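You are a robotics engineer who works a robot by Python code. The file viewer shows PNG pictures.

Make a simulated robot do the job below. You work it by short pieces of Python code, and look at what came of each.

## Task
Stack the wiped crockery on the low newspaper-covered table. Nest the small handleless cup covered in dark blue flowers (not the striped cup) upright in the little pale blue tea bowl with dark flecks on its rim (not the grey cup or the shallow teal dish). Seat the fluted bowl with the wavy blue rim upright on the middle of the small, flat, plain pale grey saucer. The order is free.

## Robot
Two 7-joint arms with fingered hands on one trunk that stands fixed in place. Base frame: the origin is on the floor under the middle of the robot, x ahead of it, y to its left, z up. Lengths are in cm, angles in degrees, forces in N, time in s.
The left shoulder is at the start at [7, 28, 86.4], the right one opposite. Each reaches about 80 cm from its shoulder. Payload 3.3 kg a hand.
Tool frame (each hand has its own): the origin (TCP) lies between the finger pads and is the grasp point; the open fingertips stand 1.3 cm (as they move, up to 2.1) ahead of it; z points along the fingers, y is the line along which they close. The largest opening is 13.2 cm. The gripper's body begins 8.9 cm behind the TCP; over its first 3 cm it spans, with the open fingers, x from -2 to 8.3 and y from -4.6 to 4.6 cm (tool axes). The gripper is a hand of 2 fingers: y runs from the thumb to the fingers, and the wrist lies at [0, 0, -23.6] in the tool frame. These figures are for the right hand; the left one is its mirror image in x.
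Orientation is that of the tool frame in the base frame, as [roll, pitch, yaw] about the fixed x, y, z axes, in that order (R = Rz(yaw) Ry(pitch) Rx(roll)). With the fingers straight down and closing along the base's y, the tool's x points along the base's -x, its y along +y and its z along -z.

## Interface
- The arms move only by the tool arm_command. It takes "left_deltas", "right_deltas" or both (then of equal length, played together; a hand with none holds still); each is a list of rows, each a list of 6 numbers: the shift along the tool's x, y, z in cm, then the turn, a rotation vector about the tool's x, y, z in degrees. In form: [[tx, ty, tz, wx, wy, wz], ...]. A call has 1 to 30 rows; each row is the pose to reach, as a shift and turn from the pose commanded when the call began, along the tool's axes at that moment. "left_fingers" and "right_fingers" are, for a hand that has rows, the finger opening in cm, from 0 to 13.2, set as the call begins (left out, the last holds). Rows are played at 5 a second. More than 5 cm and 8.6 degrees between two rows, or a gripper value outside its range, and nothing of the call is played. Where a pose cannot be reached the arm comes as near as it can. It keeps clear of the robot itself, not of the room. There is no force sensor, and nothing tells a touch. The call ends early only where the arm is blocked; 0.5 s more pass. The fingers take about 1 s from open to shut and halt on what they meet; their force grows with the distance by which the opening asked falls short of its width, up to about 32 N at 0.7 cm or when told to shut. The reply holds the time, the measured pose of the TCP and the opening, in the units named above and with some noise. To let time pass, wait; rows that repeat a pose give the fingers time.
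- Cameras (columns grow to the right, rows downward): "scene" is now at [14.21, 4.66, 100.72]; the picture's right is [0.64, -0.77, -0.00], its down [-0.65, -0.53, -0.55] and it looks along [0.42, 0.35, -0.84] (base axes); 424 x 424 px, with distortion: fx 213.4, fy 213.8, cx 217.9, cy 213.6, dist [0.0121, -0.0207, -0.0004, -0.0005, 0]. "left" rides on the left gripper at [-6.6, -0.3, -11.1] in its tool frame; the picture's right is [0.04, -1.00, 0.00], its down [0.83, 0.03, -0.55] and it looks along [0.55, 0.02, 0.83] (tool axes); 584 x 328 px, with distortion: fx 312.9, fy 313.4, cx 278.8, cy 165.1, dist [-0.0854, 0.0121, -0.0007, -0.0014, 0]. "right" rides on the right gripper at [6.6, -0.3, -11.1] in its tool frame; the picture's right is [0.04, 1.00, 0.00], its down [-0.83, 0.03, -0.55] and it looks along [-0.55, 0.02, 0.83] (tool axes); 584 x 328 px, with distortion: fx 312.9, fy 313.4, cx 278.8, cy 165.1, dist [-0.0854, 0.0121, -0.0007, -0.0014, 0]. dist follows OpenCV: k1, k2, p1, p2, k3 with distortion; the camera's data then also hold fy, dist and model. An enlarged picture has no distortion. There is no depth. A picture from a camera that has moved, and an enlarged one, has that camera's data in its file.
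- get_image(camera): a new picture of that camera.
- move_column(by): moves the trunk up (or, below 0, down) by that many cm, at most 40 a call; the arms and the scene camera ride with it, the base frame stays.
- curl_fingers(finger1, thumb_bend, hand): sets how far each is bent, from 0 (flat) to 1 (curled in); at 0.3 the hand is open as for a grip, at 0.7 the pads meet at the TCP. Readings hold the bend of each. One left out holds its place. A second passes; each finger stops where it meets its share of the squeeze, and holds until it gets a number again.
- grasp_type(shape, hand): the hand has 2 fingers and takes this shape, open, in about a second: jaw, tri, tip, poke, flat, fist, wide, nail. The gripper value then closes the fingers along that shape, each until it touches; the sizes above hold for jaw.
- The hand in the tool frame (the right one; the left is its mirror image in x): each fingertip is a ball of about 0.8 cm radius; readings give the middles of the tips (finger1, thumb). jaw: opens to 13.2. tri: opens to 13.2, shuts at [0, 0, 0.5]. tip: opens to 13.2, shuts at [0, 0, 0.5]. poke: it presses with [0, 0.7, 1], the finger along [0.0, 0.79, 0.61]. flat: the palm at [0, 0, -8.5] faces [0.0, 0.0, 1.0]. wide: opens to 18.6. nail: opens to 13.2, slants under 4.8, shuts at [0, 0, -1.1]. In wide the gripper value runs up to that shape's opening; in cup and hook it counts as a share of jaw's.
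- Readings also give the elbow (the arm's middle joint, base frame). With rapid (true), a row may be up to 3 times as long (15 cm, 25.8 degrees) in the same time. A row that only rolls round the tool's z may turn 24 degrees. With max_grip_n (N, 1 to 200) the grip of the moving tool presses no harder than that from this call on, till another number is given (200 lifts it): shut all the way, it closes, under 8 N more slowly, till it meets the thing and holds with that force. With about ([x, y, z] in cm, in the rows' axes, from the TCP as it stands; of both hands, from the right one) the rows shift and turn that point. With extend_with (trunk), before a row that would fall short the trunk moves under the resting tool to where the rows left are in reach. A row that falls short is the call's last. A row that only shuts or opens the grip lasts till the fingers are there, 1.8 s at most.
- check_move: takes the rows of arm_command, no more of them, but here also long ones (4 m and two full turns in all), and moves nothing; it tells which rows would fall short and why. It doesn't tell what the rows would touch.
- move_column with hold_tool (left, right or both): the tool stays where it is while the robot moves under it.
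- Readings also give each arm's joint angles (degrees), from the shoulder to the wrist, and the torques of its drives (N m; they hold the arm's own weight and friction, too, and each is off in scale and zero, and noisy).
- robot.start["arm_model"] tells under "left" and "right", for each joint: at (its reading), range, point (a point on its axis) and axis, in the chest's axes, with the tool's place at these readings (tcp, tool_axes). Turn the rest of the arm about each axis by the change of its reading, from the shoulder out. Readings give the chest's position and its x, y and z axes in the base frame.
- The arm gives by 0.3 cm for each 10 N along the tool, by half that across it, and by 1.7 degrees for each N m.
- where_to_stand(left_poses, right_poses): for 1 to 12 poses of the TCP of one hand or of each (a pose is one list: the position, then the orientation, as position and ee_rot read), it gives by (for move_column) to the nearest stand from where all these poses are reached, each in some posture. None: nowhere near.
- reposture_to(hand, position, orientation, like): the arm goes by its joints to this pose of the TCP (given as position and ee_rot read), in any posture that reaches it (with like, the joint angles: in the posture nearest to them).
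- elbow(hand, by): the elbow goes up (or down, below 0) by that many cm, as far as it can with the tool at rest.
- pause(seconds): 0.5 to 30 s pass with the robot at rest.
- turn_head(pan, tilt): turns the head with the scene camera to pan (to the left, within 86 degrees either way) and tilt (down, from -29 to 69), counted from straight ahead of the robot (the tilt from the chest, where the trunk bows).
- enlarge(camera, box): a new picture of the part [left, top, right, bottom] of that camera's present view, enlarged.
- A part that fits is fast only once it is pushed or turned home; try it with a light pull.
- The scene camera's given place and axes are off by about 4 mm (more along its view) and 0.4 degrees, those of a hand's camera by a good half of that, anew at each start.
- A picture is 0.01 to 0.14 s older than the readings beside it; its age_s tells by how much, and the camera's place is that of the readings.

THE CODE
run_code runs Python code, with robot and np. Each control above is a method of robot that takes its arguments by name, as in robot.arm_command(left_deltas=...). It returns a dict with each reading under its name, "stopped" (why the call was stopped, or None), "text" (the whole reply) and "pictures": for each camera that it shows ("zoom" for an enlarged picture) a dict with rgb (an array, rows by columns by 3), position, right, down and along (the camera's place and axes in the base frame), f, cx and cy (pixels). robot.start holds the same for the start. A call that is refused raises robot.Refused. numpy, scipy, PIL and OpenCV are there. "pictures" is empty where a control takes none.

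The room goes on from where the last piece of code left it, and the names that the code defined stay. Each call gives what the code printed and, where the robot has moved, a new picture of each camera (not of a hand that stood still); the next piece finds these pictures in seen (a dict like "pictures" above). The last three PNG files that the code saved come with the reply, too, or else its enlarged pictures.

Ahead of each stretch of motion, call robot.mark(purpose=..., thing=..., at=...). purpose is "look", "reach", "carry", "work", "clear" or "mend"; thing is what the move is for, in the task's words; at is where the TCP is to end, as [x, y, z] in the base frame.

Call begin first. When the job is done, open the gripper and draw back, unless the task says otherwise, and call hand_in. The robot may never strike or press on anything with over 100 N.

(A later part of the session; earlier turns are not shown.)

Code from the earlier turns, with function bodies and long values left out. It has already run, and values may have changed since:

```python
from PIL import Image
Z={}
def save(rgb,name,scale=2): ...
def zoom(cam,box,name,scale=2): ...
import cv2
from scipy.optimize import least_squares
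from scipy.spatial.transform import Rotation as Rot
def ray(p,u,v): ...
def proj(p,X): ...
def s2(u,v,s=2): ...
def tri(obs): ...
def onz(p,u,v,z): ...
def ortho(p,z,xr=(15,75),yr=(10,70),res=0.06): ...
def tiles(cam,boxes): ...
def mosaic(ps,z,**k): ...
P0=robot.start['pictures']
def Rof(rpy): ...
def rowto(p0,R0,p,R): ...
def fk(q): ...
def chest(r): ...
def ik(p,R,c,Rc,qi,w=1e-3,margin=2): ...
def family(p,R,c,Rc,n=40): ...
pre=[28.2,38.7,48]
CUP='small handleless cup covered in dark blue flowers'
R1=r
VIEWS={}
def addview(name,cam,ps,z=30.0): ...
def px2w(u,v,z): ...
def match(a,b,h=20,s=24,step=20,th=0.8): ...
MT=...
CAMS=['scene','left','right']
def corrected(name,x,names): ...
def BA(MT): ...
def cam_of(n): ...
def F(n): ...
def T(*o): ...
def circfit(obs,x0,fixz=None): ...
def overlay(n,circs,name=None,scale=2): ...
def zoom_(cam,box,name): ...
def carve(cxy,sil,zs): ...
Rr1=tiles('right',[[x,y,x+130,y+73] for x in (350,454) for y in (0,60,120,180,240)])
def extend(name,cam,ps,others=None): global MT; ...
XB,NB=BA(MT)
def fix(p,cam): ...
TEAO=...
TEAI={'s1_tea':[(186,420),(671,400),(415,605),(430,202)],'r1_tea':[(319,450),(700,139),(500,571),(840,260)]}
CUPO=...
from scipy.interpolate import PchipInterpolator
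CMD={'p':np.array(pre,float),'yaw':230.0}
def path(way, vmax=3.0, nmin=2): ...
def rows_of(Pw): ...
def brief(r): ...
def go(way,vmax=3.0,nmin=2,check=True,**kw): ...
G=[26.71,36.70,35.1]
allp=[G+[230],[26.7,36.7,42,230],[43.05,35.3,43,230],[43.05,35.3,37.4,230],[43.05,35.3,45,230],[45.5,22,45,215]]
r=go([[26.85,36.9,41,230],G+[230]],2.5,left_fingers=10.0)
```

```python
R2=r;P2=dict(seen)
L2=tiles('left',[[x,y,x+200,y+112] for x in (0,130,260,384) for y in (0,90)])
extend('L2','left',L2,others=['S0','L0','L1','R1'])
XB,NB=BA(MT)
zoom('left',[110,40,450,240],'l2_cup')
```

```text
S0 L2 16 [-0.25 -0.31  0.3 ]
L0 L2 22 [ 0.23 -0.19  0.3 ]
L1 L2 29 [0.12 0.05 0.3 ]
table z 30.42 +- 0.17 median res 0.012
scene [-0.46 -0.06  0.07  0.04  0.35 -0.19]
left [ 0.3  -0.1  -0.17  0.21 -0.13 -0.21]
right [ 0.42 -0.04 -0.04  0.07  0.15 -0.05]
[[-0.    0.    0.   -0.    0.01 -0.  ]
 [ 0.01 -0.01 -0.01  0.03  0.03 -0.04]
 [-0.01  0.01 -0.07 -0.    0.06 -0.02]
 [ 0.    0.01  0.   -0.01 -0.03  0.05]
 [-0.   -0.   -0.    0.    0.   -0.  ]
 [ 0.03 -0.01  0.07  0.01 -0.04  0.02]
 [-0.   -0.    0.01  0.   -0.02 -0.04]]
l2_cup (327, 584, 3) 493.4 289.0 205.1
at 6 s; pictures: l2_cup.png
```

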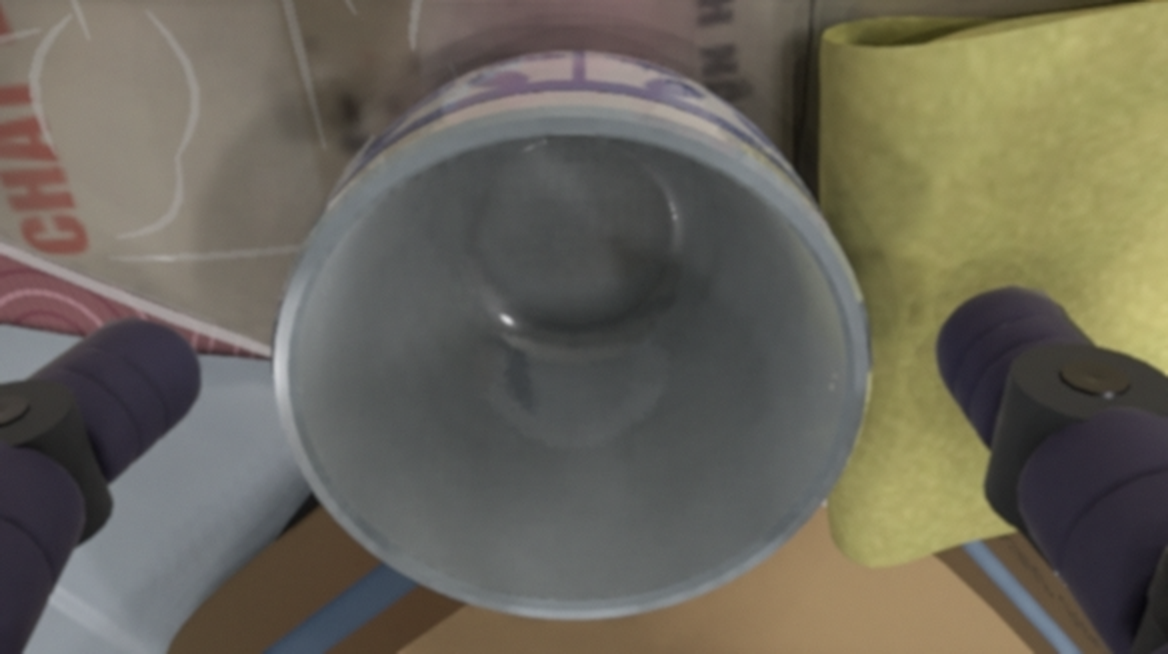

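```python
CUPO['l2_cup']=[(273,372),(871,360),(570,619),(570,106),(400,568),(760,562)]
cc,_=circfit(CUPO,[26.5,36.7,36,3.7]);print(cc,_)
Rt=Rof(R2['left_ee_rot']);pt=np.array(R2['left_position'])
print('cup rim in tool',Rt.inv().apply(cc[:3]-pt))
tips=pt+Rt.apply(np.array(R2['left_fingertips']))
print((proj(F('l2_cup'),tips)+.5)*2-.5,'raw',(proj(Z['l2_cup'],tips)+.5)*2-.5)
p=F('l2_cup');im=np.array(Image.fromarray(p['rgb'].astype('uint8')).resize((1168,654),Image.LANCZOS))
for pp,col in((F('l2_cup'),(0,255,0)),(Z['l2_cup'],(255,0,0))):
    for t in tips:
        d=t-pp['position'];d/=np.linalg.norm(d);a=np.cross(d,[0,0,1]);a/=np.linalg.norm(a);b=np.cross(d,a)
        th=np.linspace(0,6.28,50)
        for u,v in (proj(pp,t+0.8*(np.outer(np.cos(th),a)+np.outer(np.sin(th),b)))+.5)*2-.5: cv2.circle(im,(int(u),int(v)),1,col,-1)
Image.fromarray(im).save('o.png')
```

```text
[26.73 36.7  36.12  3.66] 0.09
cup rim in tool [-0.22705456  0.03790696 -0.96073373]
[[ 155.11392602  378.84990291]
 [1010.35077864  345.26425419]] raw [[ 168.44922357  368.71189734]
 [1034.13387838  330.9606374 ]]
at 6 s; pictures: o.png
```

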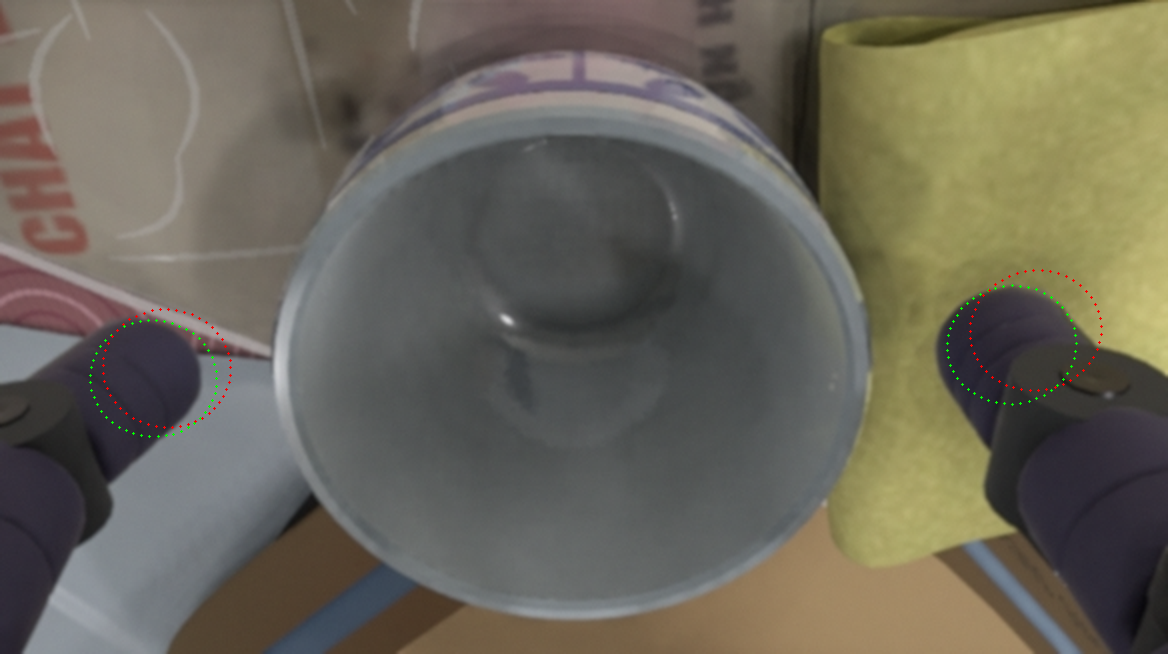

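```python
robot.mark(purpose='reach',thing=CUP,at=[26.73,36.7,35.1])
w=[26.83,36.86,35.1,230]
rows=rows_of(np.array([w,w,w,w]))
r=robot.arm_command(left_deltas=rows,left_fingers=0,max_grip_n=12)
CMD['p']=np.array(w[:3]);brief(r);R3=r
zoom('left',[110,40,450,240],'l3_cup')
```

```text
stopped None
time 6.8
left_position [26.76, 36.67, 35.14]
left_ee_rot [-179.9, -0.1, -129.9]
left_gripper_width 7.26
left_fingertips [[-0.03, 4.1, 0.5], [-0.05, -4.69, 0.5]]
left_bend [0.5, 0.46]
left_joint angles [81.7, 60.0, -120.6, 113.7, -45.7, -28.6, -84.8]
left_joint torques [5.54, 3.61, 3.71, 2.04, 0.16, -0.06, 0.04]
left_elbow [21.6, 51.9, 78.38]
chest position [5.4, 0.1, 86.83]
l3_cup (327, 584, 3) 493.4 289.0 205.1
at 7 s; pictures: scene, left, l3_cup.png
```

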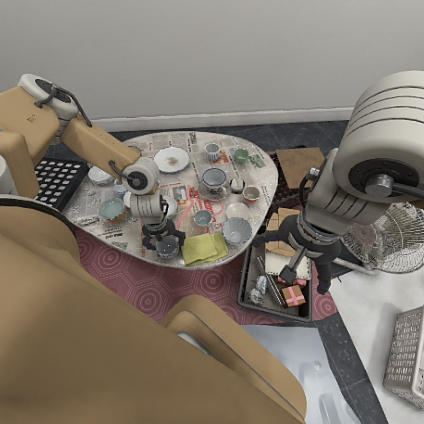

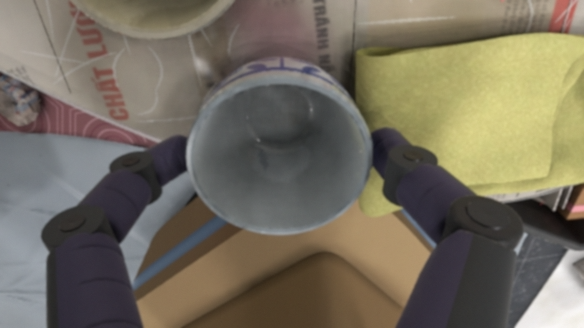

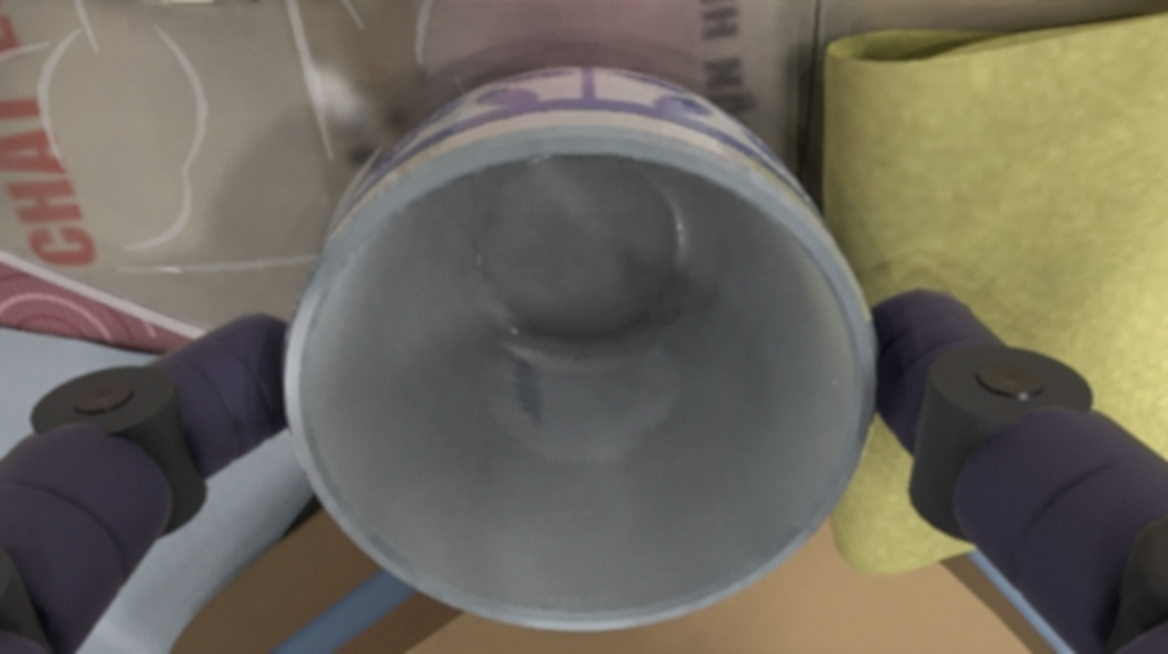

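```python
FT=[('L2',Z['l2_cup'],tips,np.array([s2(142,378),s2(997,346)]))]
def BA(MT):
    names=list(VIEWS)
    G={}
    for a,b,Xa,Xb in MT: G.setdefault((a,b),[]).append((VIEWS[a]['A'].T@(Xa-VIEWS[a]['o']),VIEWS[b]['A'].T@(Xb-VIEWS[b]['o'])))
    G={k:np.array(v) for k,v in G.items()}
    sig=np.r_[[0.3,0.3,0.5,0.3,0.3,0.3],[0.17,0.17,0.25,0.18,0.18,0.18]*2,[0.04,0.04,0.04,0.06,0.06,0.06]*len(names)]
    def ft(x):
        e=[]
        for n,p,X,uv in FT:
            d=x[7:13];V=VIEWS[n];q=dict(p);q['position']=V['o']+V['A']@d[:3]
            q['right'],q['down'],q['along']=(V['A']@Rot.from_rotvec(np.radians(d[3:])).as_matrix()).T
            e.append(((proj(q,X)-uv)/1.5).ravel())
        return np.concatenate(e)
    def res(x,raw=False):
        C={n:corrected(n,x,names) for n in names};out=[]
        for (a,b),D in G.items():
            P=[]
            for n,d in((a,D[:,0]),(b,D[:,1])):
                o,A=C[n];w=d@A.T;P.append(o[:2]+w[:,:2]*((x[0]-o[2])/w[:,2])[:,None])
            out.append((P[0]-P[1]).ravel())
        e=np.concatenate(out)
        if raw: return e
        e=e/0.04
        e=np.sign(e)*np.sqrt(np.log1p(e*e))*0.6
        return np.r_[e,x[1:]/sig,ft(x)]
    x0=np.zeros(19+6*len(names));x0[0]=30.3
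    s=least_squares(lambda x:np.r_[res(x,True)/0.2,x[1:]/sig,ft(x)],x0,loss='soft_l1')
    s=least_squares(res,s.x)
    cov=np.linalg.inv(s.jac.T@s.jac)
    print('table z',s.x[0].round(2),'+-',np.sqrt(cov[0,0]).round(2),'median res',np.median(np.abs(res(s.x,True))).round(3),'tips',ft(s.x).round(1))
    for k,n in enumerate(CAMS): print(n,np.round(s.x[1+6*k:7+6*k],2))
    return s.x,names
XB,NB=BA(MT)
print('cup',circfit(CUPO,[26.5,36.7,36,3.7]))
print('tea outer',circfit(TEAO,[43,35,34.4,3.5]),'inner',circfit(TEAI,[43,35,34.4,3.2]))
print(T(('s1_tea',568,581),('r1_tea',369,290),('l1_bowl',692,71)))
def rim3d(obs,rad,x0):
    # circle of known radius with free tilt
    def f(x):
        n=np.array([x[3],x[4],1.0]);n/=np.linalg.norm(n);e=[]
        for nm,pts in obs.items():
            p=F(nm)
            for u,v in pts:
                o,d=ray(p,*s2(u,v));X=o+d*((x[:3]-o)@n)/(d@n);e.append(np.linalg.norm(X-x[:3])-rad)
        return np.r_[e,0.05*x[3:]]
    s=least_squares(f,list(x0)+[0,0]);return np.round(s.x[:3],2),np.round(np.degrees(s.x[3:]),1),np.abs(s.fun).max().round(2)
def intool(r,X): return np.round(Rof(r['left_ee_rot']).inv().apply(np.array(X)-np.array(r['left_position'])),2)
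a=rim3d({'l2_cup':CUPO['l2_cup']},3.66,[26.7,36.7,36.1]);print(a,intool(R2,a[0]))
a=rim3d({'l3_cup':[(285,385),(877,370),(580,632),(580,125),(410,578),(770,570)]},3.66,[26.7,36.7,36.1]);print(a,intool(R3,a[0]))
```

```text
table z 30.45 +- 0.09 median res 0.011 tips [ 0.4  0.2  0.5 -0.3]
scene [-0.34 -0.04  0.17  0.07  0.34 -0.2 ]
left [ 0.46 -0.09 -0.15  0.29 -0.17 -0.25]
right [ 0.36  0.01  0.05  0.05  0.16 -0.05]
cup (array([26.83, 36.6 , 36.13,  3.65]), np.float64(0.09))
tea outer (array([43.07, 35.19, 34.76,  3.42]), np.float64(0.08)) inner (array([43.07, 35.18, 34.72,  3.14]), np.float64(0.03))
(array([42.19, 32.02, 34.65]), array([0.02, 0.04, 0.04]))
(array([26.77, 36.63, 36.03]), array([0., 1.]), np.float64(0.02)) [-0.2  -0.04 -0.87]
(array([26.92, 36.53, 35.88]), array([0.3, 1.9]), np.float64(0.05)) [ 0.01 -0.21 -0.74]
at 7 s; pictures: none, as the robot has not moved
```

```python
TEA=np.array([43.07,35.18])
H=[42.88,35.34,40.2]
robot.mark(purpose='carry',thing=CUP,at=H)
r=go([[26.95,36.85,38.3,230],[29.5,36.6,41.6,230],[35,36.05,42.6,230],[41.0,35.5,42.0,230],H+[230]],2.2)
R4=r
zoom('left',[110,0,450,240],'l4_cup')
zoom('scene',[178,183,228,233],'s4_cup')
zoom('right',[470,80,570,170],'r4_cup')
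```

```text
stopped None
time 9.9
left_position [43.09, 35.43, 40.2]
left_ee_rot [-179.9, -0.2, -129.9]
left_gripper_width 6.52
left_fingertips [[-0.01, 3.76, 0.48], [-0.05, -4.35, 0.53]]
left_bend [0.52, 0.48]
left_joint angles [94.7, 42.6, -114.9, 85.9, -58.5, -4.7, -86.5]
left_joint torques [9.34, 1.43, 5.33, 0.24, -0.01, -0.09, 0.07]
left_elbow [29.7, 46.22, 81.41]
chest position [5.27, 0.16, 86.91]
l4_cup (327, 584, 3) 408.2 289.3 226.2
s4_cup (424, 424, 3) 1811.8 338.3 259.4
r4_cup (327, 584, 3) 1046.2 -562.8 308.6
at 10 s; pictures: scene, left, l4_cup.png, s4_cup.png, r4_cup.png
```

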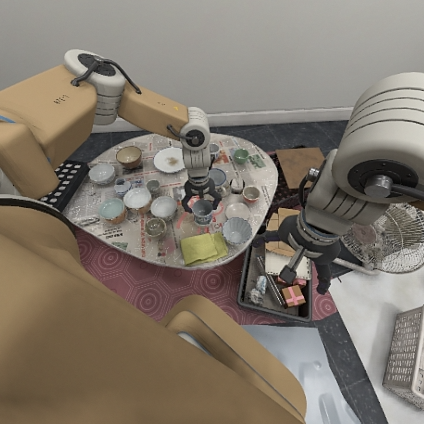

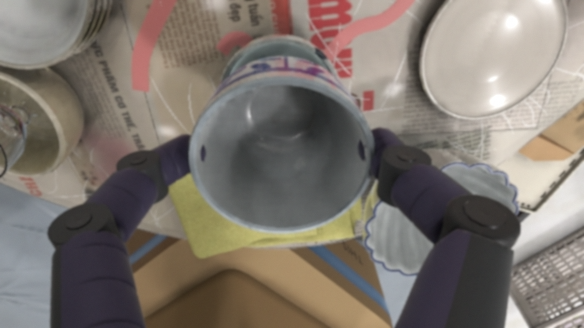

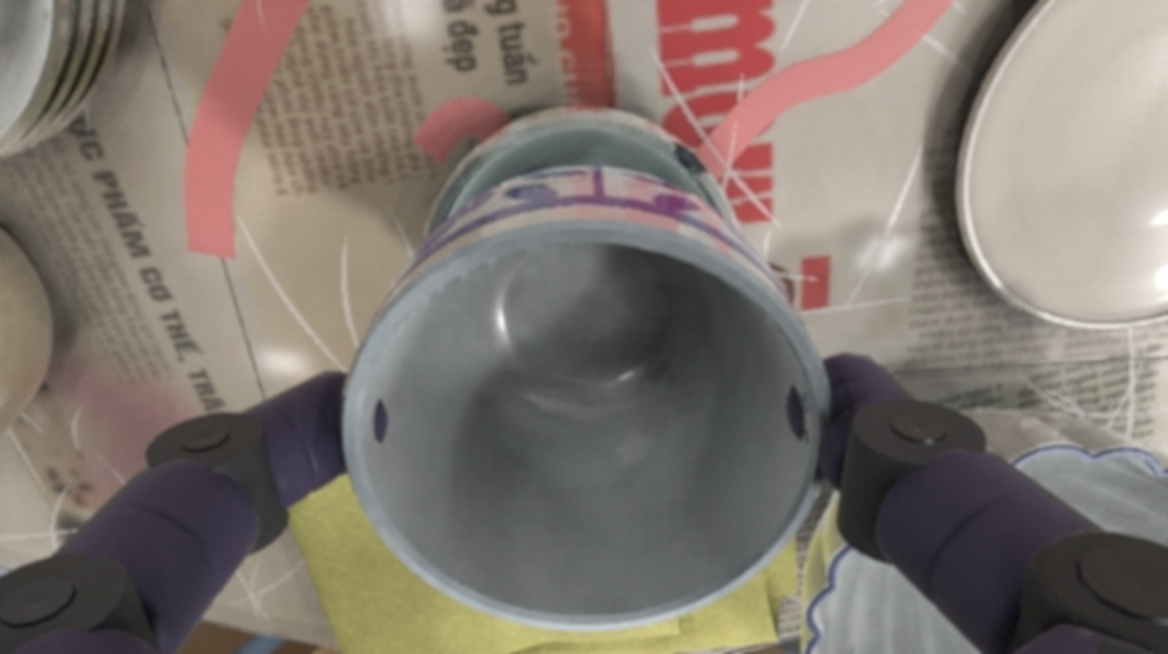

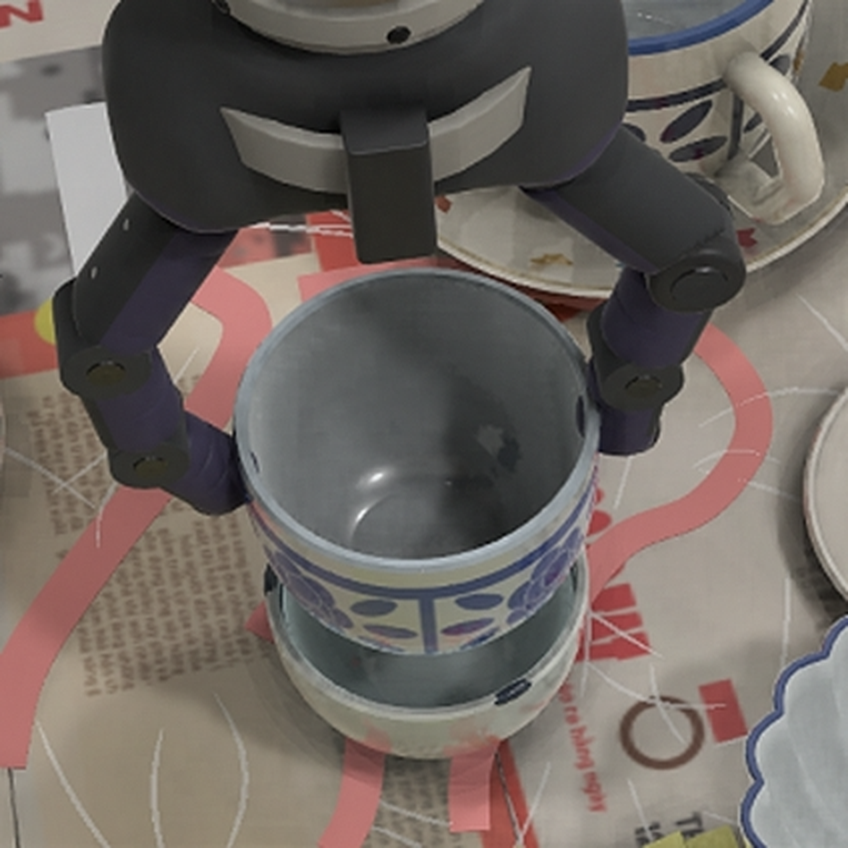

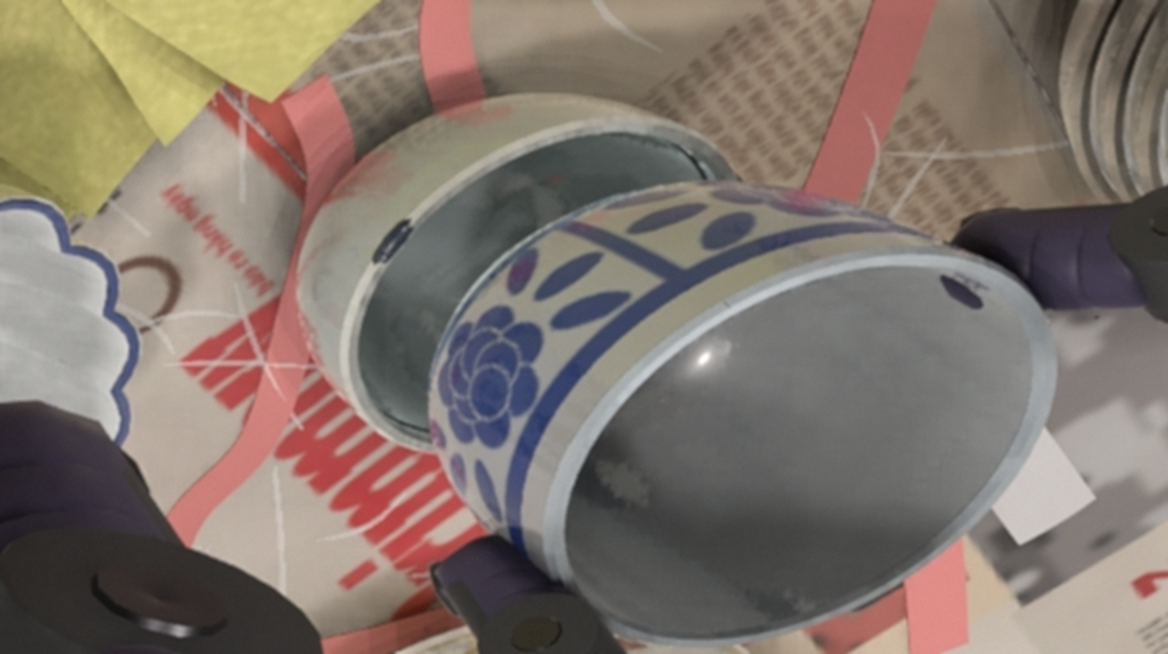

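```python
L4=tiles('left',[[x,y,x+200,y+112] for x in (0,130,260,384) for y in (0,90)])
S4=tiles('scene',[[x,y,x+71,y+71] for x in (150,210) for y in (130,165,200)])
Rr4=tiles('right',[[x,y,x+130,y+73] for x in (350,454) for y in (0,60,120,180,240)])
extend('L4','left',L4,others=['S0','S1','L1','R1'])
extend('S4','scene',S4,others=['S0','L4'])
extend('R4','right',Rr4,others=['S0','R1','L4'])
XB,NB=BA(MT)
TEAO['l4_cup']=[(590,108),(520,118),(650,122),(455,173)]
print('tea outer',circfit(TEAO,[43,35,34.4,3.5]),'inner',circfit(TEAI,[43,35,34.4,3.2]))
print(T(('s1_tea',568,581),('r1_tea',369,290),('l1_bowl',692,71)),T(('s1_tea',562,217),('r1_tea',502,583),('l4_cup',688,159)),T(('s1_tea',171,393),('r1_tea',851,227),('s4_cup',270,583)))
O4={'l4_cup':[(343,430),(830,420),(585,631),(590,221),(440,586),(750,572)],'s4_cup':[(234,430),(599,410),(420,269),(410,572),(540,528),(290,528)],'r4_cup':[(1057,365),(700,641),(545,520),(920,252),(700,308),(960,535)]}
a=rim3d(O4,3.66,[43,35,41]);print(a,intool(R4,a[0]))
for k in O4: a=rim3d({k:O4[k]},3.66,[43,35,41]);print(k,a)
Image.fromarray(VIEWS['L4']['img']).save('o.png')
```

```text
S0 L4 27 [-0.15 -0.2   0.3 ]
S1 L4 26 [-0.14 -0.19  0.3 ]
R1 L4 21 [-0.33  0.41  0.  ]
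S0 S4 80 [-0.16 -0.13  0.3 ]
L4 S4 42 [0.01 0.04 0.  ]
S0 R4 193 [ 0.17 -0.5   0.3 ]
R1 R4 52 [-0.01 -0.    0.  ]
L4 R4 23 [ 0.33 -0.42  0.  ]
table z 30.25 +- 0.08 median res 0.011 tips [ 0.6  0.2  0.9 -0.3]
scene [-0.31 -0.01 -0.08  0.07  0.36 -0.3 ]
left [ 0.43 -0.09 -0.15  0.29 -0.11 -0.27]
right [ 0.22  0.04  0.04  0.03  0.15 -0.12]
tea outer (array([43.24, 35.32, 34.42,  3.46]), np.float64(0.09)) inner (array([43.15, 35.19, 34.55,  3.16]), np.float64(0.03))
(array([42.26, 32.  , 34.5 ]), array([0.02, 0.03, 0.04])) (array([46.48, 35.8 , 34.49]), array([0.03, 0.03, 0.01])) (array([41.03, 37.83, 34.52]), array([0.05, 0.05, 0.09]))
(array([43.11, 35.04, 40.93]), array([ 0.4, -1.9]), np.float64(0.1)) [ 0.29 -0.27 -0.73]
l4_cup (array([43.06, 35.02, 40.82]), array([0.6, 0. ]), np.float64(0.05))
s4_cup (array([43.25, 35.16, 40.68]), array([ 0.4, -1.9]), np.float64(0.03))
r4_cup (array([43.44, 35.8 , 40.21]), array([-0.8, -3.8]), np.float64(0.03))
at 10 s; pictures: o.png
```

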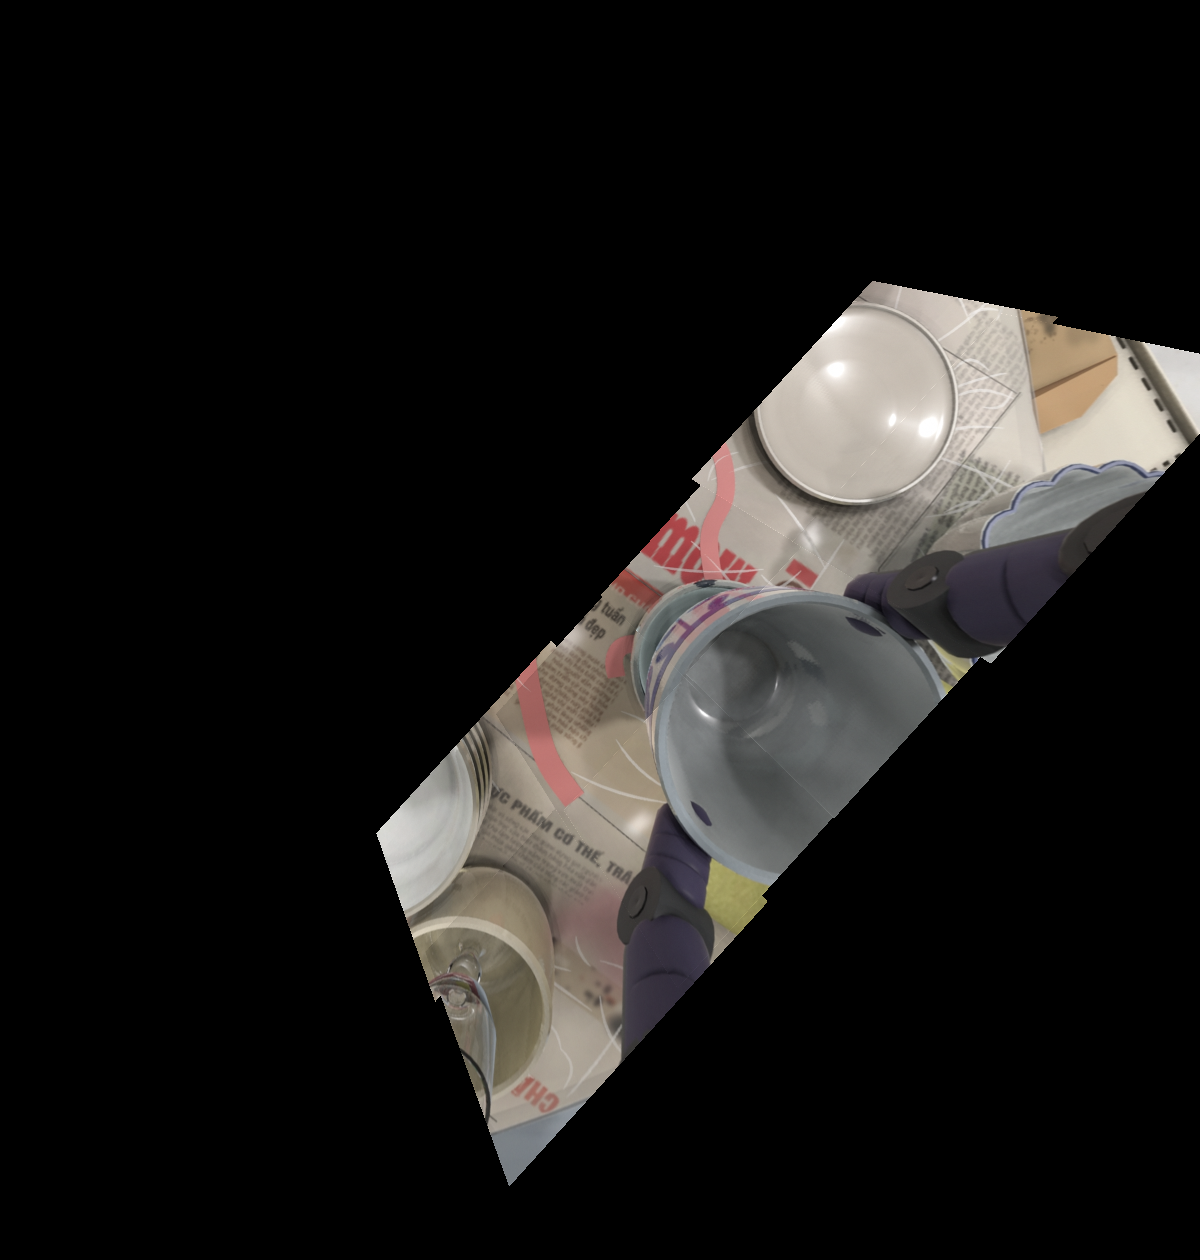

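```python
def mount(r,p):
    Rt=Rof(r['left_ee_rot']);return Rt.inv().apply(np.array(p['position'])-np.array(r['left_position'])).round(2)
print(mount(robot.start,P0['left']),mount(R1,Z['l1_cup']),mount(R2,Z['l2_cup']),mount(R3,Z['l3_cup']),mount(R4,Z['l4_cup']),mount(R4,seen['left']))
print(np.round(XB[19:].reshape(-1,6),2),NB)
g=robot.get_image(camera='left');print(g['text']);print(g['pictures']['left']['position'],Z['l4_cup']['position'])
print('cup',circfit(CUPO,[26.5,36.7,36,3.7]))
a=rim3d({'l3_cup':[(285,385),(877,370),(580,632),(580,125),(410,578),(770,570)]},3.66,[26.7,36.7,36.1]);print(a,intool(R3,a[0]))
zs=np.arange(30.25,36.2,0.25);print(np.round(zs-30.25,2))
cc,_=circfit(CUPO,[26.5,36.7,36,3.7])
carve(cc[:2],{'s1_cup':[(430,727),(350,720),(500,714),(570,683),(640,620),(695,520),(710,440),(280,695),(220,650)],'r_cup':[(658,0),(675,62),(710,120),(790,178),(870,208),(960,230)],'l2_cup':[(578,51),(500,63),(650,66)]},zs)
a=rim3d(O4,3.66,[43,35,41])
carve(a[0][:2],{'r4_cup':[(430,400),(445,325),(490,268),(560,218),(640,190),(730,180)],'s4_cup':[(430,654),(370,648),(490,640)]},zs+a[0][2]-cc[2])
```

```text
[ -6.38  -0.16 -10.96] [ -6.67  -0.02 -11.04] [ -6.68   0.   -11.1 ] [ -6.71  -0.07 -11.  ] [ -6.52  -0.09 -10.89] [ -6.52  -0.09 -10.89]
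[[-0.01  0.   -0.   -0.    0.01 -0.  ]
 [-0.01 -0.04 -0.05  0.08 -0.   -0.08]
 [-0.02  0.01 -0.1  -0.01  0.07 -0.03]
 [ 0.   -0.01  0.03  0.   -0.02  0.03]
 [-0.   -0.   -0.    0.    0.   -0.  ]
 [ 0.02 -0.01  0.06 -0.   -0.02  0.01]
 [ 0.01 -0.04  0.03  0.02  0.01 -0.02]
 [-0.04  0.08 -0.01 -0.07 -0.04  0.05]
 [ 0.   -0.    0.    0.    0.   -0.  ]
 [ 0.02  0.01  0.05  0.01 -0.03  0.01]] ['S0', 'L0', 'R0', 'L1', 'S1', 'R1', 'L2', 'L4', 'S4', 'R4']
taken
[47.35 40.42 51.07] [47.35 40.42 51.07]
cup (array([26.82, 36.59, 36.01,  3.67]), np.float64(0.08))
(array([26.9 , 36.54, 35.88]), array([0.2, 1.9]), np.float64(0.05)) [ 0.01 -0.19 -0.74]
[0.   0.25 0.5  0.75 1.   1.25 1.5  1.75 2.   2.25 2.5  2.75 3.   3.25
 3.5  3.75 4.   4.25 4.5  4.75 5.   5.25 5.5  5.75]
s1_cup [2.41 2.52 2.63 2.74 2.85 2.96 3.07 3.18 3.29 3.37 3.45 3.49 3.52 3.55
 3.59 3.63 3.67 3.72 3.78 3.83 3.89 3.95 4.01 4.08]
r_cup [2.24 2.37 2.5  2.64 2.79 2.95 3.1  3.23 3.34 3.44 3.5  3.54 3.6  3.62
 3.64 3.67 3.71 3.7  3.7  3.72 3.74 3.79 3.84 3.91]
l2_cup [2.88 2.94 2.99 3.04 3.1  3.15 3.2  3.26 3.31 3.37 3.42 3.48 3.53 3.59
 3.65 3.7  3.76 3.82 3.87 3.93 3.99 4.05 4.11 4.16]
r4_cup [1.7  1.94 2.17 2.41 2.65 2.84 2.99 3.14 3.27 3.36 3.47 3.6  3.74 3.89
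 4.05 4.21 4.39 4.58 4.77 4.96 5.16 5.37 5.58 5.79]
s4_cup [2.09 2.24 2.39 2.55 2.7  2.85 3.   3.14 3.28 3.43 3.57 3.72 3.86 4.01
 4.15 4.3  4.45 4.59 4.74 4.88 5.03 5.17 5.32 5.47]
at 10 s; pictures: none, as the robot has not moved
```

```python
D=[42.97,35.46,37.72]
robot.mark(purpose='carry',thing=CUP,at=D)
r=go([[42.96,35.45,39.2,230],D+[230]],0.7)
R5=r
zoom('left',[110,0,450,240],'l5_cup')
zoom('scene',[178,183,228,233],'s5_cup')
zoom('right',[470,80,570,170],'r5_cup')
```

```text
stopped None
time 11.3
left_position [42.98, 35.47, 37.68]
left_ee_rot [-179.9, -0.1, -129.9]
left_gripper_width 6.52
left_fingertips [[-0.01, 3.76, 0.48], [-0.05, -4.35, 0.53]]
left_bend [0.52, 0.48]
left_joint angles [91.3, 41.2, -115.5, 82.0, -55.3, -5.1, -88.5]
left_joint torques [8.65, 2.16, 5.02, 0.54, 0.13, -0.07, 0.07]
left_elbow [29.68, 45.08, 80.12]
chest position [5.27, 0.16, 86.91]
l5_cup (327, 584, 3) 408.2 289.3 226.2
s5_cup (424, 424, 3) 1811.8 338.3 259.4
r5_cup (327, 584, 3) 1046.2 -562.8 308.6
at 11 s; pictures: scene, left, l5_cup.png, s5_cup.png, r5_cup.png
```

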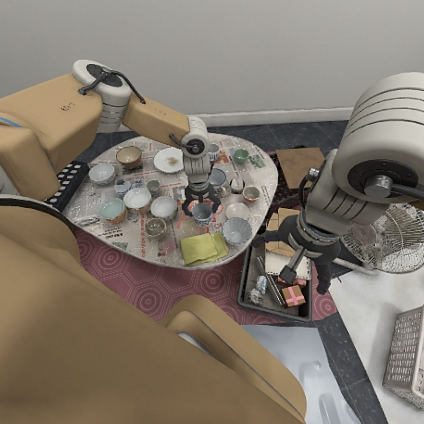

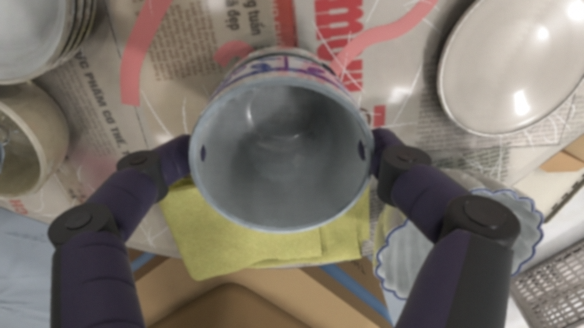

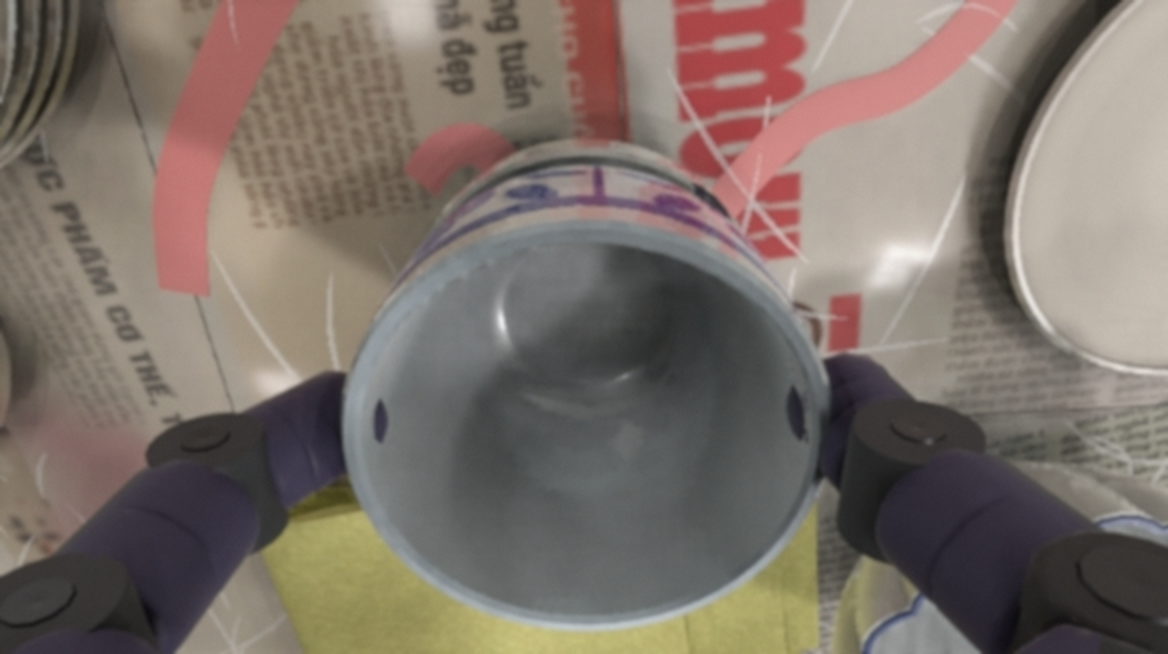

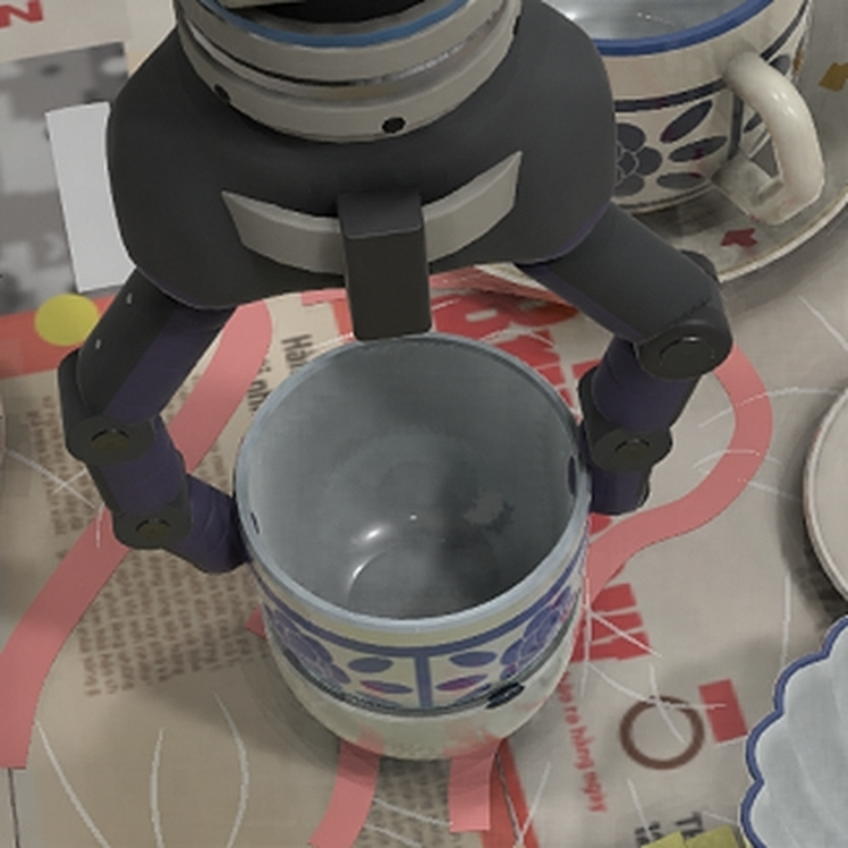

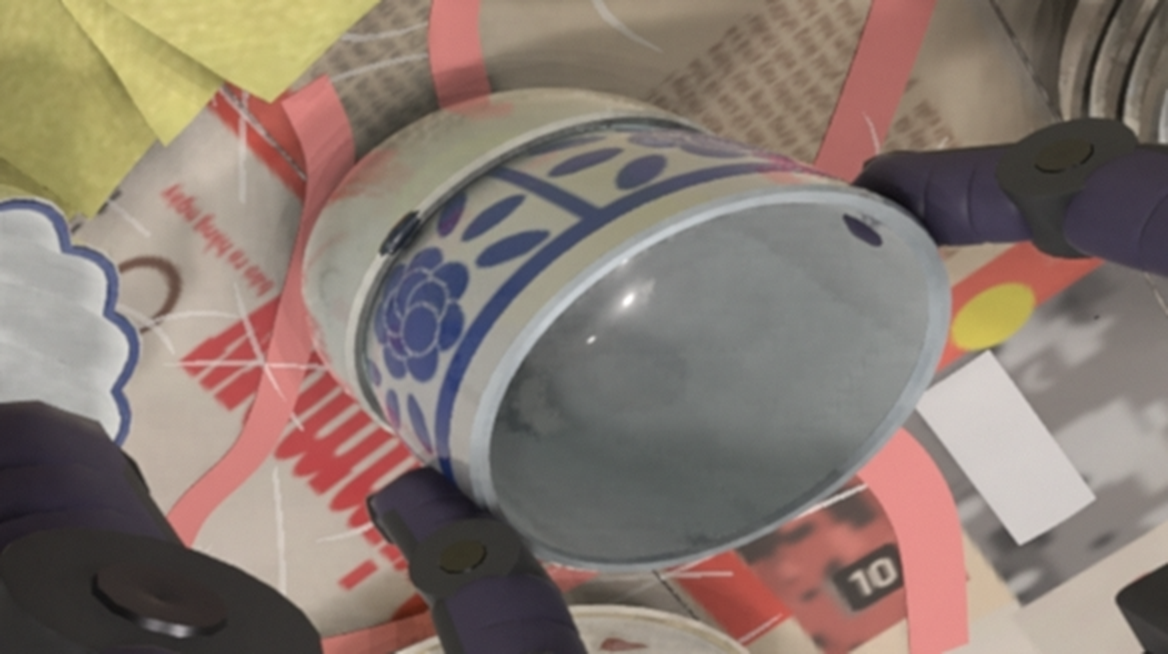

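```python
zoom('scene',[217,198,263,248],'s5_bowl')
zoom('right',[372,90,472,205],'r5_bowl')
zoom('left',[384,0,584,145],'l5_sau')
```

```text
s5_bowl (424, 424, 3) 1815.2 23.9 132.1
r5_bowl (327, 584, 3) 858.0 -113.0 213.5
l5_sau (327, 584, 3) 626.2 -102.4 367.7
at 11 s; pictures: s5_bowl.png, r5_bowl.png, l5_sau.png
```

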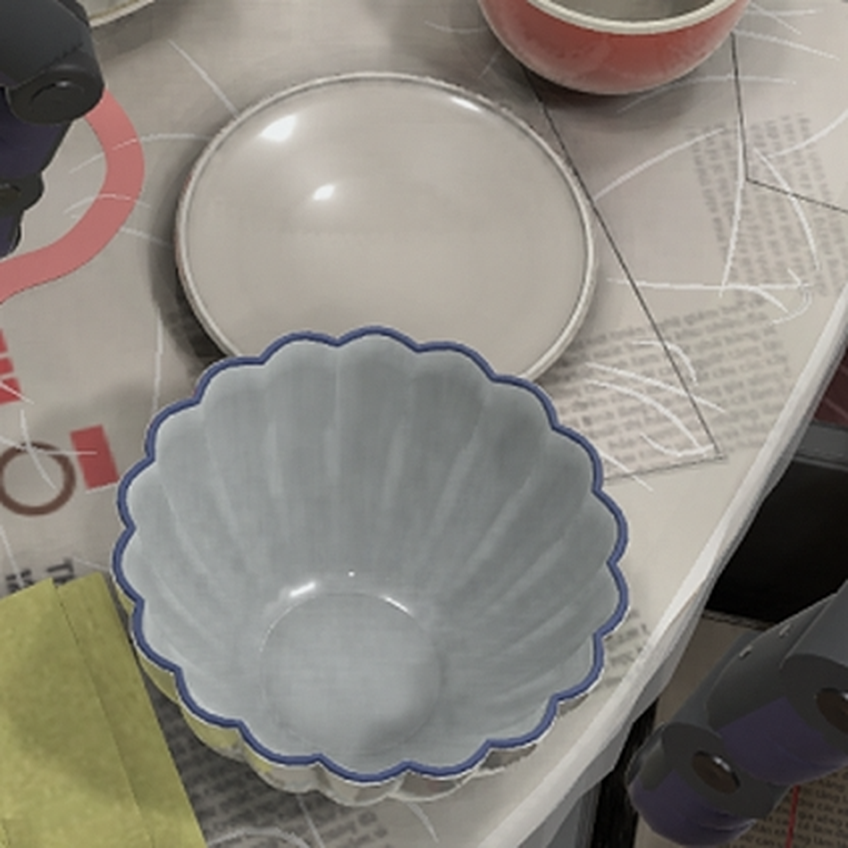

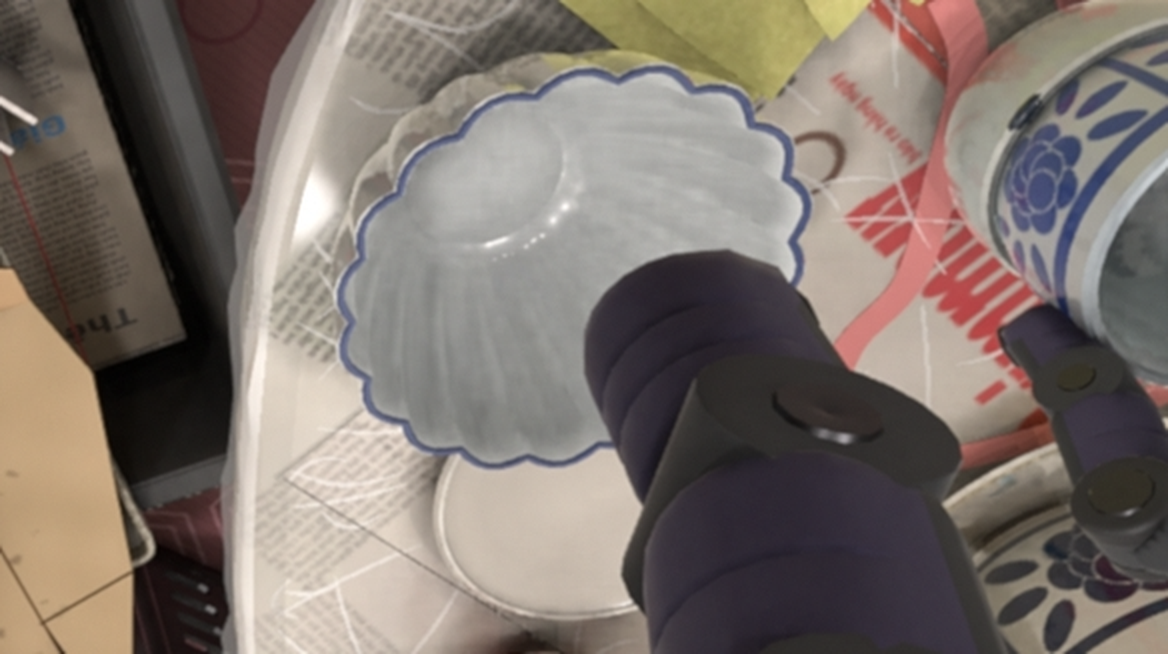

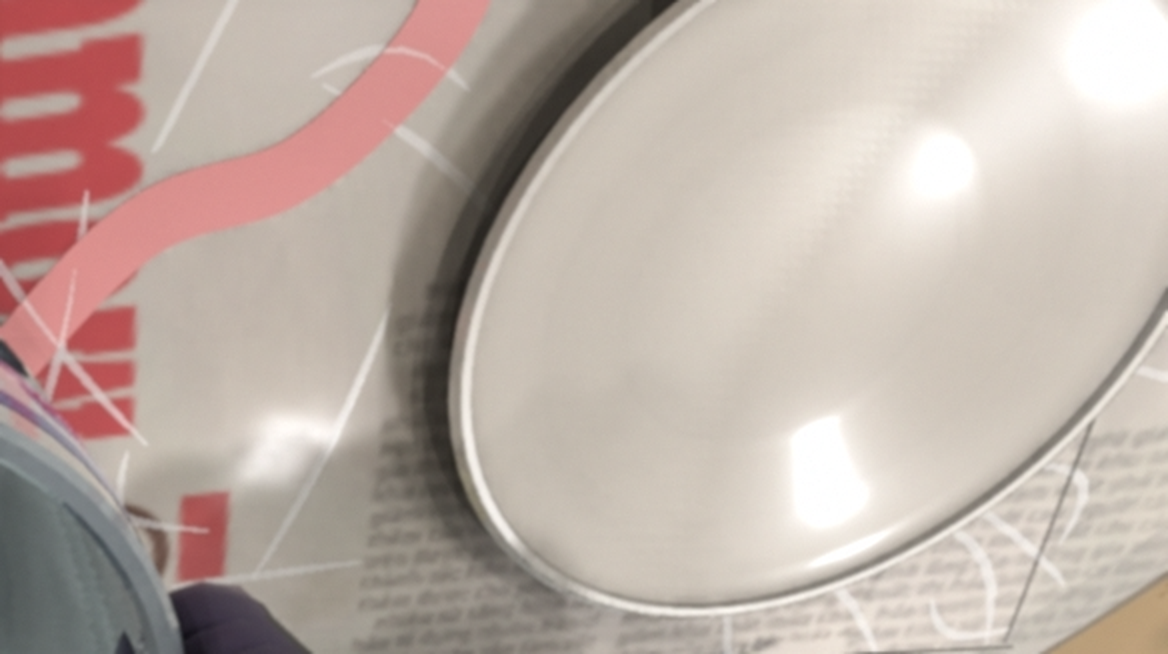

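```python
L5=tiles('left',[[x,y,x+200,y+112] for x in (0,130,260,384) for y in (0,90)])
extend('L5','left',L5,others=['S0','S4','L4','R4'])
XB,NB=BA(MT)
NOT={'s5_bowl':[(340,341),(413,350),(493,378),(553,425),(597,488),(613,562),(598,636),(555,700),(488,744),(408,764),(320,758),(240,722),(178,670),(140,602),(132,527),(152,457),(198,401),(266,360)],
'r5_bowl':[(536,96),(618,80),(692,88),(750,122),(787,176),(793,240),(528,457),(462,451),(406,423),(366,378),(352,322),(360,257),(399,192),(462,137)],
'l1_bowl':[(1082,151),(982,223),(904,306),(858,390),(846,465),(870,525),(916,560),(985,577)]}
b,e=circfit(NOT,[45.5,22,36.5,5]);print('notch circle',b,e)
ang=np.array([np.degrees(np.arctan2(*(onz(F('s5_bowl'),*s2(u,v),b[2])[:2]-b[:2])[::-1])) for u,v in NOT['s5_bowl']]);print(np.round(np.sort(ang%360),1))
print('lobes',circfit({'s5_bowl':[(375,325),(628,528),(112,565),(365,783),(470,348),(628,600),(116,492),(275,762)]},[45.5,22,36.5,5],fixz=b[2]))
SAU={'s5_bowl':[(175,240),(598,258),(380,72),(560,357),(210,332)],'r5_bowl':[(433,520),(580,619),(480,595)],'l5_sau':[(449,400),(680,618),(716,0),(1000,505),(510,190),(1168,320),(520,565)]}
print('saucer',circfit(SAU,[55,28,31.3,4.8]))
zs=np.arange(30.25,36.8,0.5);print(np.round(zs-30.25,2))
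carve(b[:2],{'s5_bowl':[(375,806),(430,800),(290,790),(200,745)],'r5_bowl':[(600,52),(540,56),(470,76),(400,118),(365,165)],'l1_bowl':[(788,370),(800,320),(835,250),(880,200),(950,150),(795,420),(810,480)]},zs)
print('floor',circfit({'s5_bowl':[(262,675),(440,675),(350,592)],'r5_bowl':[(565,160),(480,247),(412,205),(545,210)]},[45.5,22,31,2]))
```

```text
S0 L5 21 [-0.03 -0.21  0.3 ]
S4 L5 30 [ 0.06 -0.04  0.  ]
L4 L5 61 [0.1  0.02 0.  ]
R4 L5 16 [-0.23  0.4   0.  ]
table z 30.16 +- 0.07 median res 0.01 tips [ 0.8  0.2  1.  -0.2]
scene [-0.29 -0.01 -0.21  0.07  0.38 -0.33]
left [ 0.43 -0.09 -0.15  0.28 -0.11 -0.28]
right [ 0.14  0.06  0.01  0.03  0.15 -0.15]
notch circle [45.88 22.   36.29  4.86] 0.09
[  5.   26.1  44.3  63.7  84.7 104.5 124.7 145.1 165.1 184.7 205.1 225.4
 244.9 264.8 285.  305.4 325.7 345.7]
lobes (array([45.89, 22.01, 36.5 ,  5.26]), np.float64(0.02))
saucer (array([54.88, 27.77, 31.39,  4.81]), np.float64(0.17))
[0.  0.5 1.  1.5 2.  2.5 3.  3.5 4.  4.5 5.  5.5 6.  6.5]
s5_bowl [2.91 3.14 3.36 3.59 3.82 4.05 4.28 4.52 4.75 4.98 5.21 5.43 5.65 5.87]
r5_bowl [2.62 2.88 3.14 3.41 3.69 3.96 4.23 4.46 4.69 4.88 5.07 5.28 5.5  5.73]
l1_bowl [2.08 2.48 2.88 3.24 3.6  3.97 4.2  4.44 4.71 4.93 5.12 5.35 5.61 5.89]
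floor (array([45.71, 21.86, 31.22,  1.9 ]), np.float64(0.05))
at 11 s; pictures: 199_zoom.png, 200_zoom.png, 201_zoom.png
```

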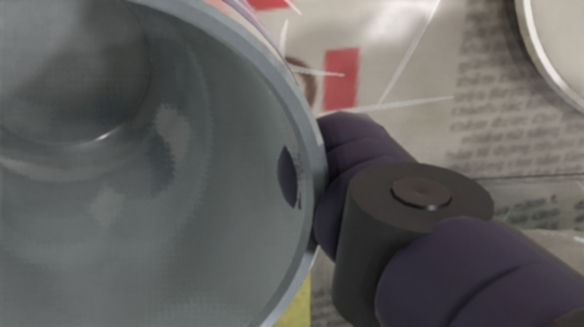

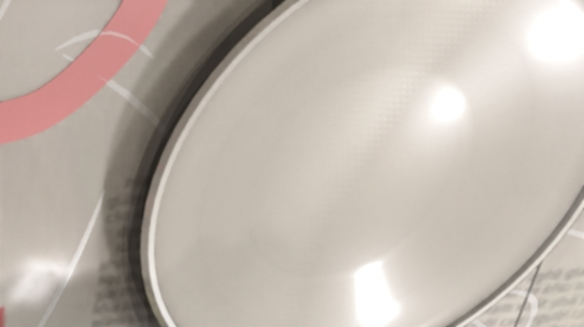

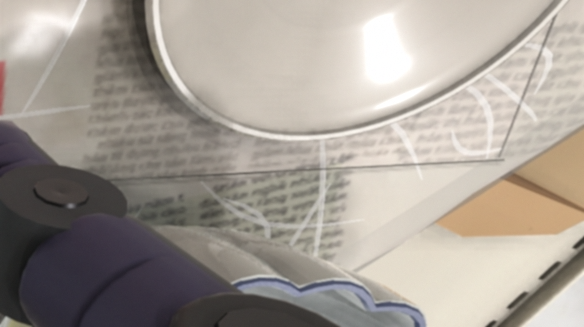

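```python
U=[42.97,35.46,42.0]
robot.mark(purpose='clear',thing=CUP,at=U)
Pw=path([U+[230]],1.8)
rows=[[0,0,0,0,0,0]]+rows_of(Pw)
r=robot.arm_command(left_deltas=rows,left_fingers=13.2);CMD['p']=np.array(U);brief(r);R6=r
zoom('left',[110,0,450,240],'l6_cup')
zoom('scene',[178,183,228,233],'s6_cup')
zoom('right',[470,80,570,170],'r6_cup')
```

```text
stopped None
time 13.7
left_position [42.99, 35.29, 41.98]
left_ee_rot [-179.8, -0.1, -129.9]
left_gripper_width 13.17
left_fingertips [[0.06, 7.35, 0.55], [-0.02, -7.46, 0.47]]
left_bend [0.3, 0.3]
left_joint angles [96.8, 44.3, -113.6, 88.9, -61.3, -4.7, -85.5]
left_joint torques [8.65, 0.39, 5.38, -0.17, -0.07, 0.04, 0.01]
left_elbow [29.51, 46.3, 82.24]
chest position [5.27, 0.16, 86.92]
l6_cup (327, 584, 3) 408.2 289.3 226.2
s6_cup (424, 424, 3) 1811.8 338.3 259.4
r6_cup (327, 584, 3) 1046.2 -562.8 308.6
at 14 s; pictures: scene, left, l6_cup.png, s6_cup.png, r6_cup.png
```

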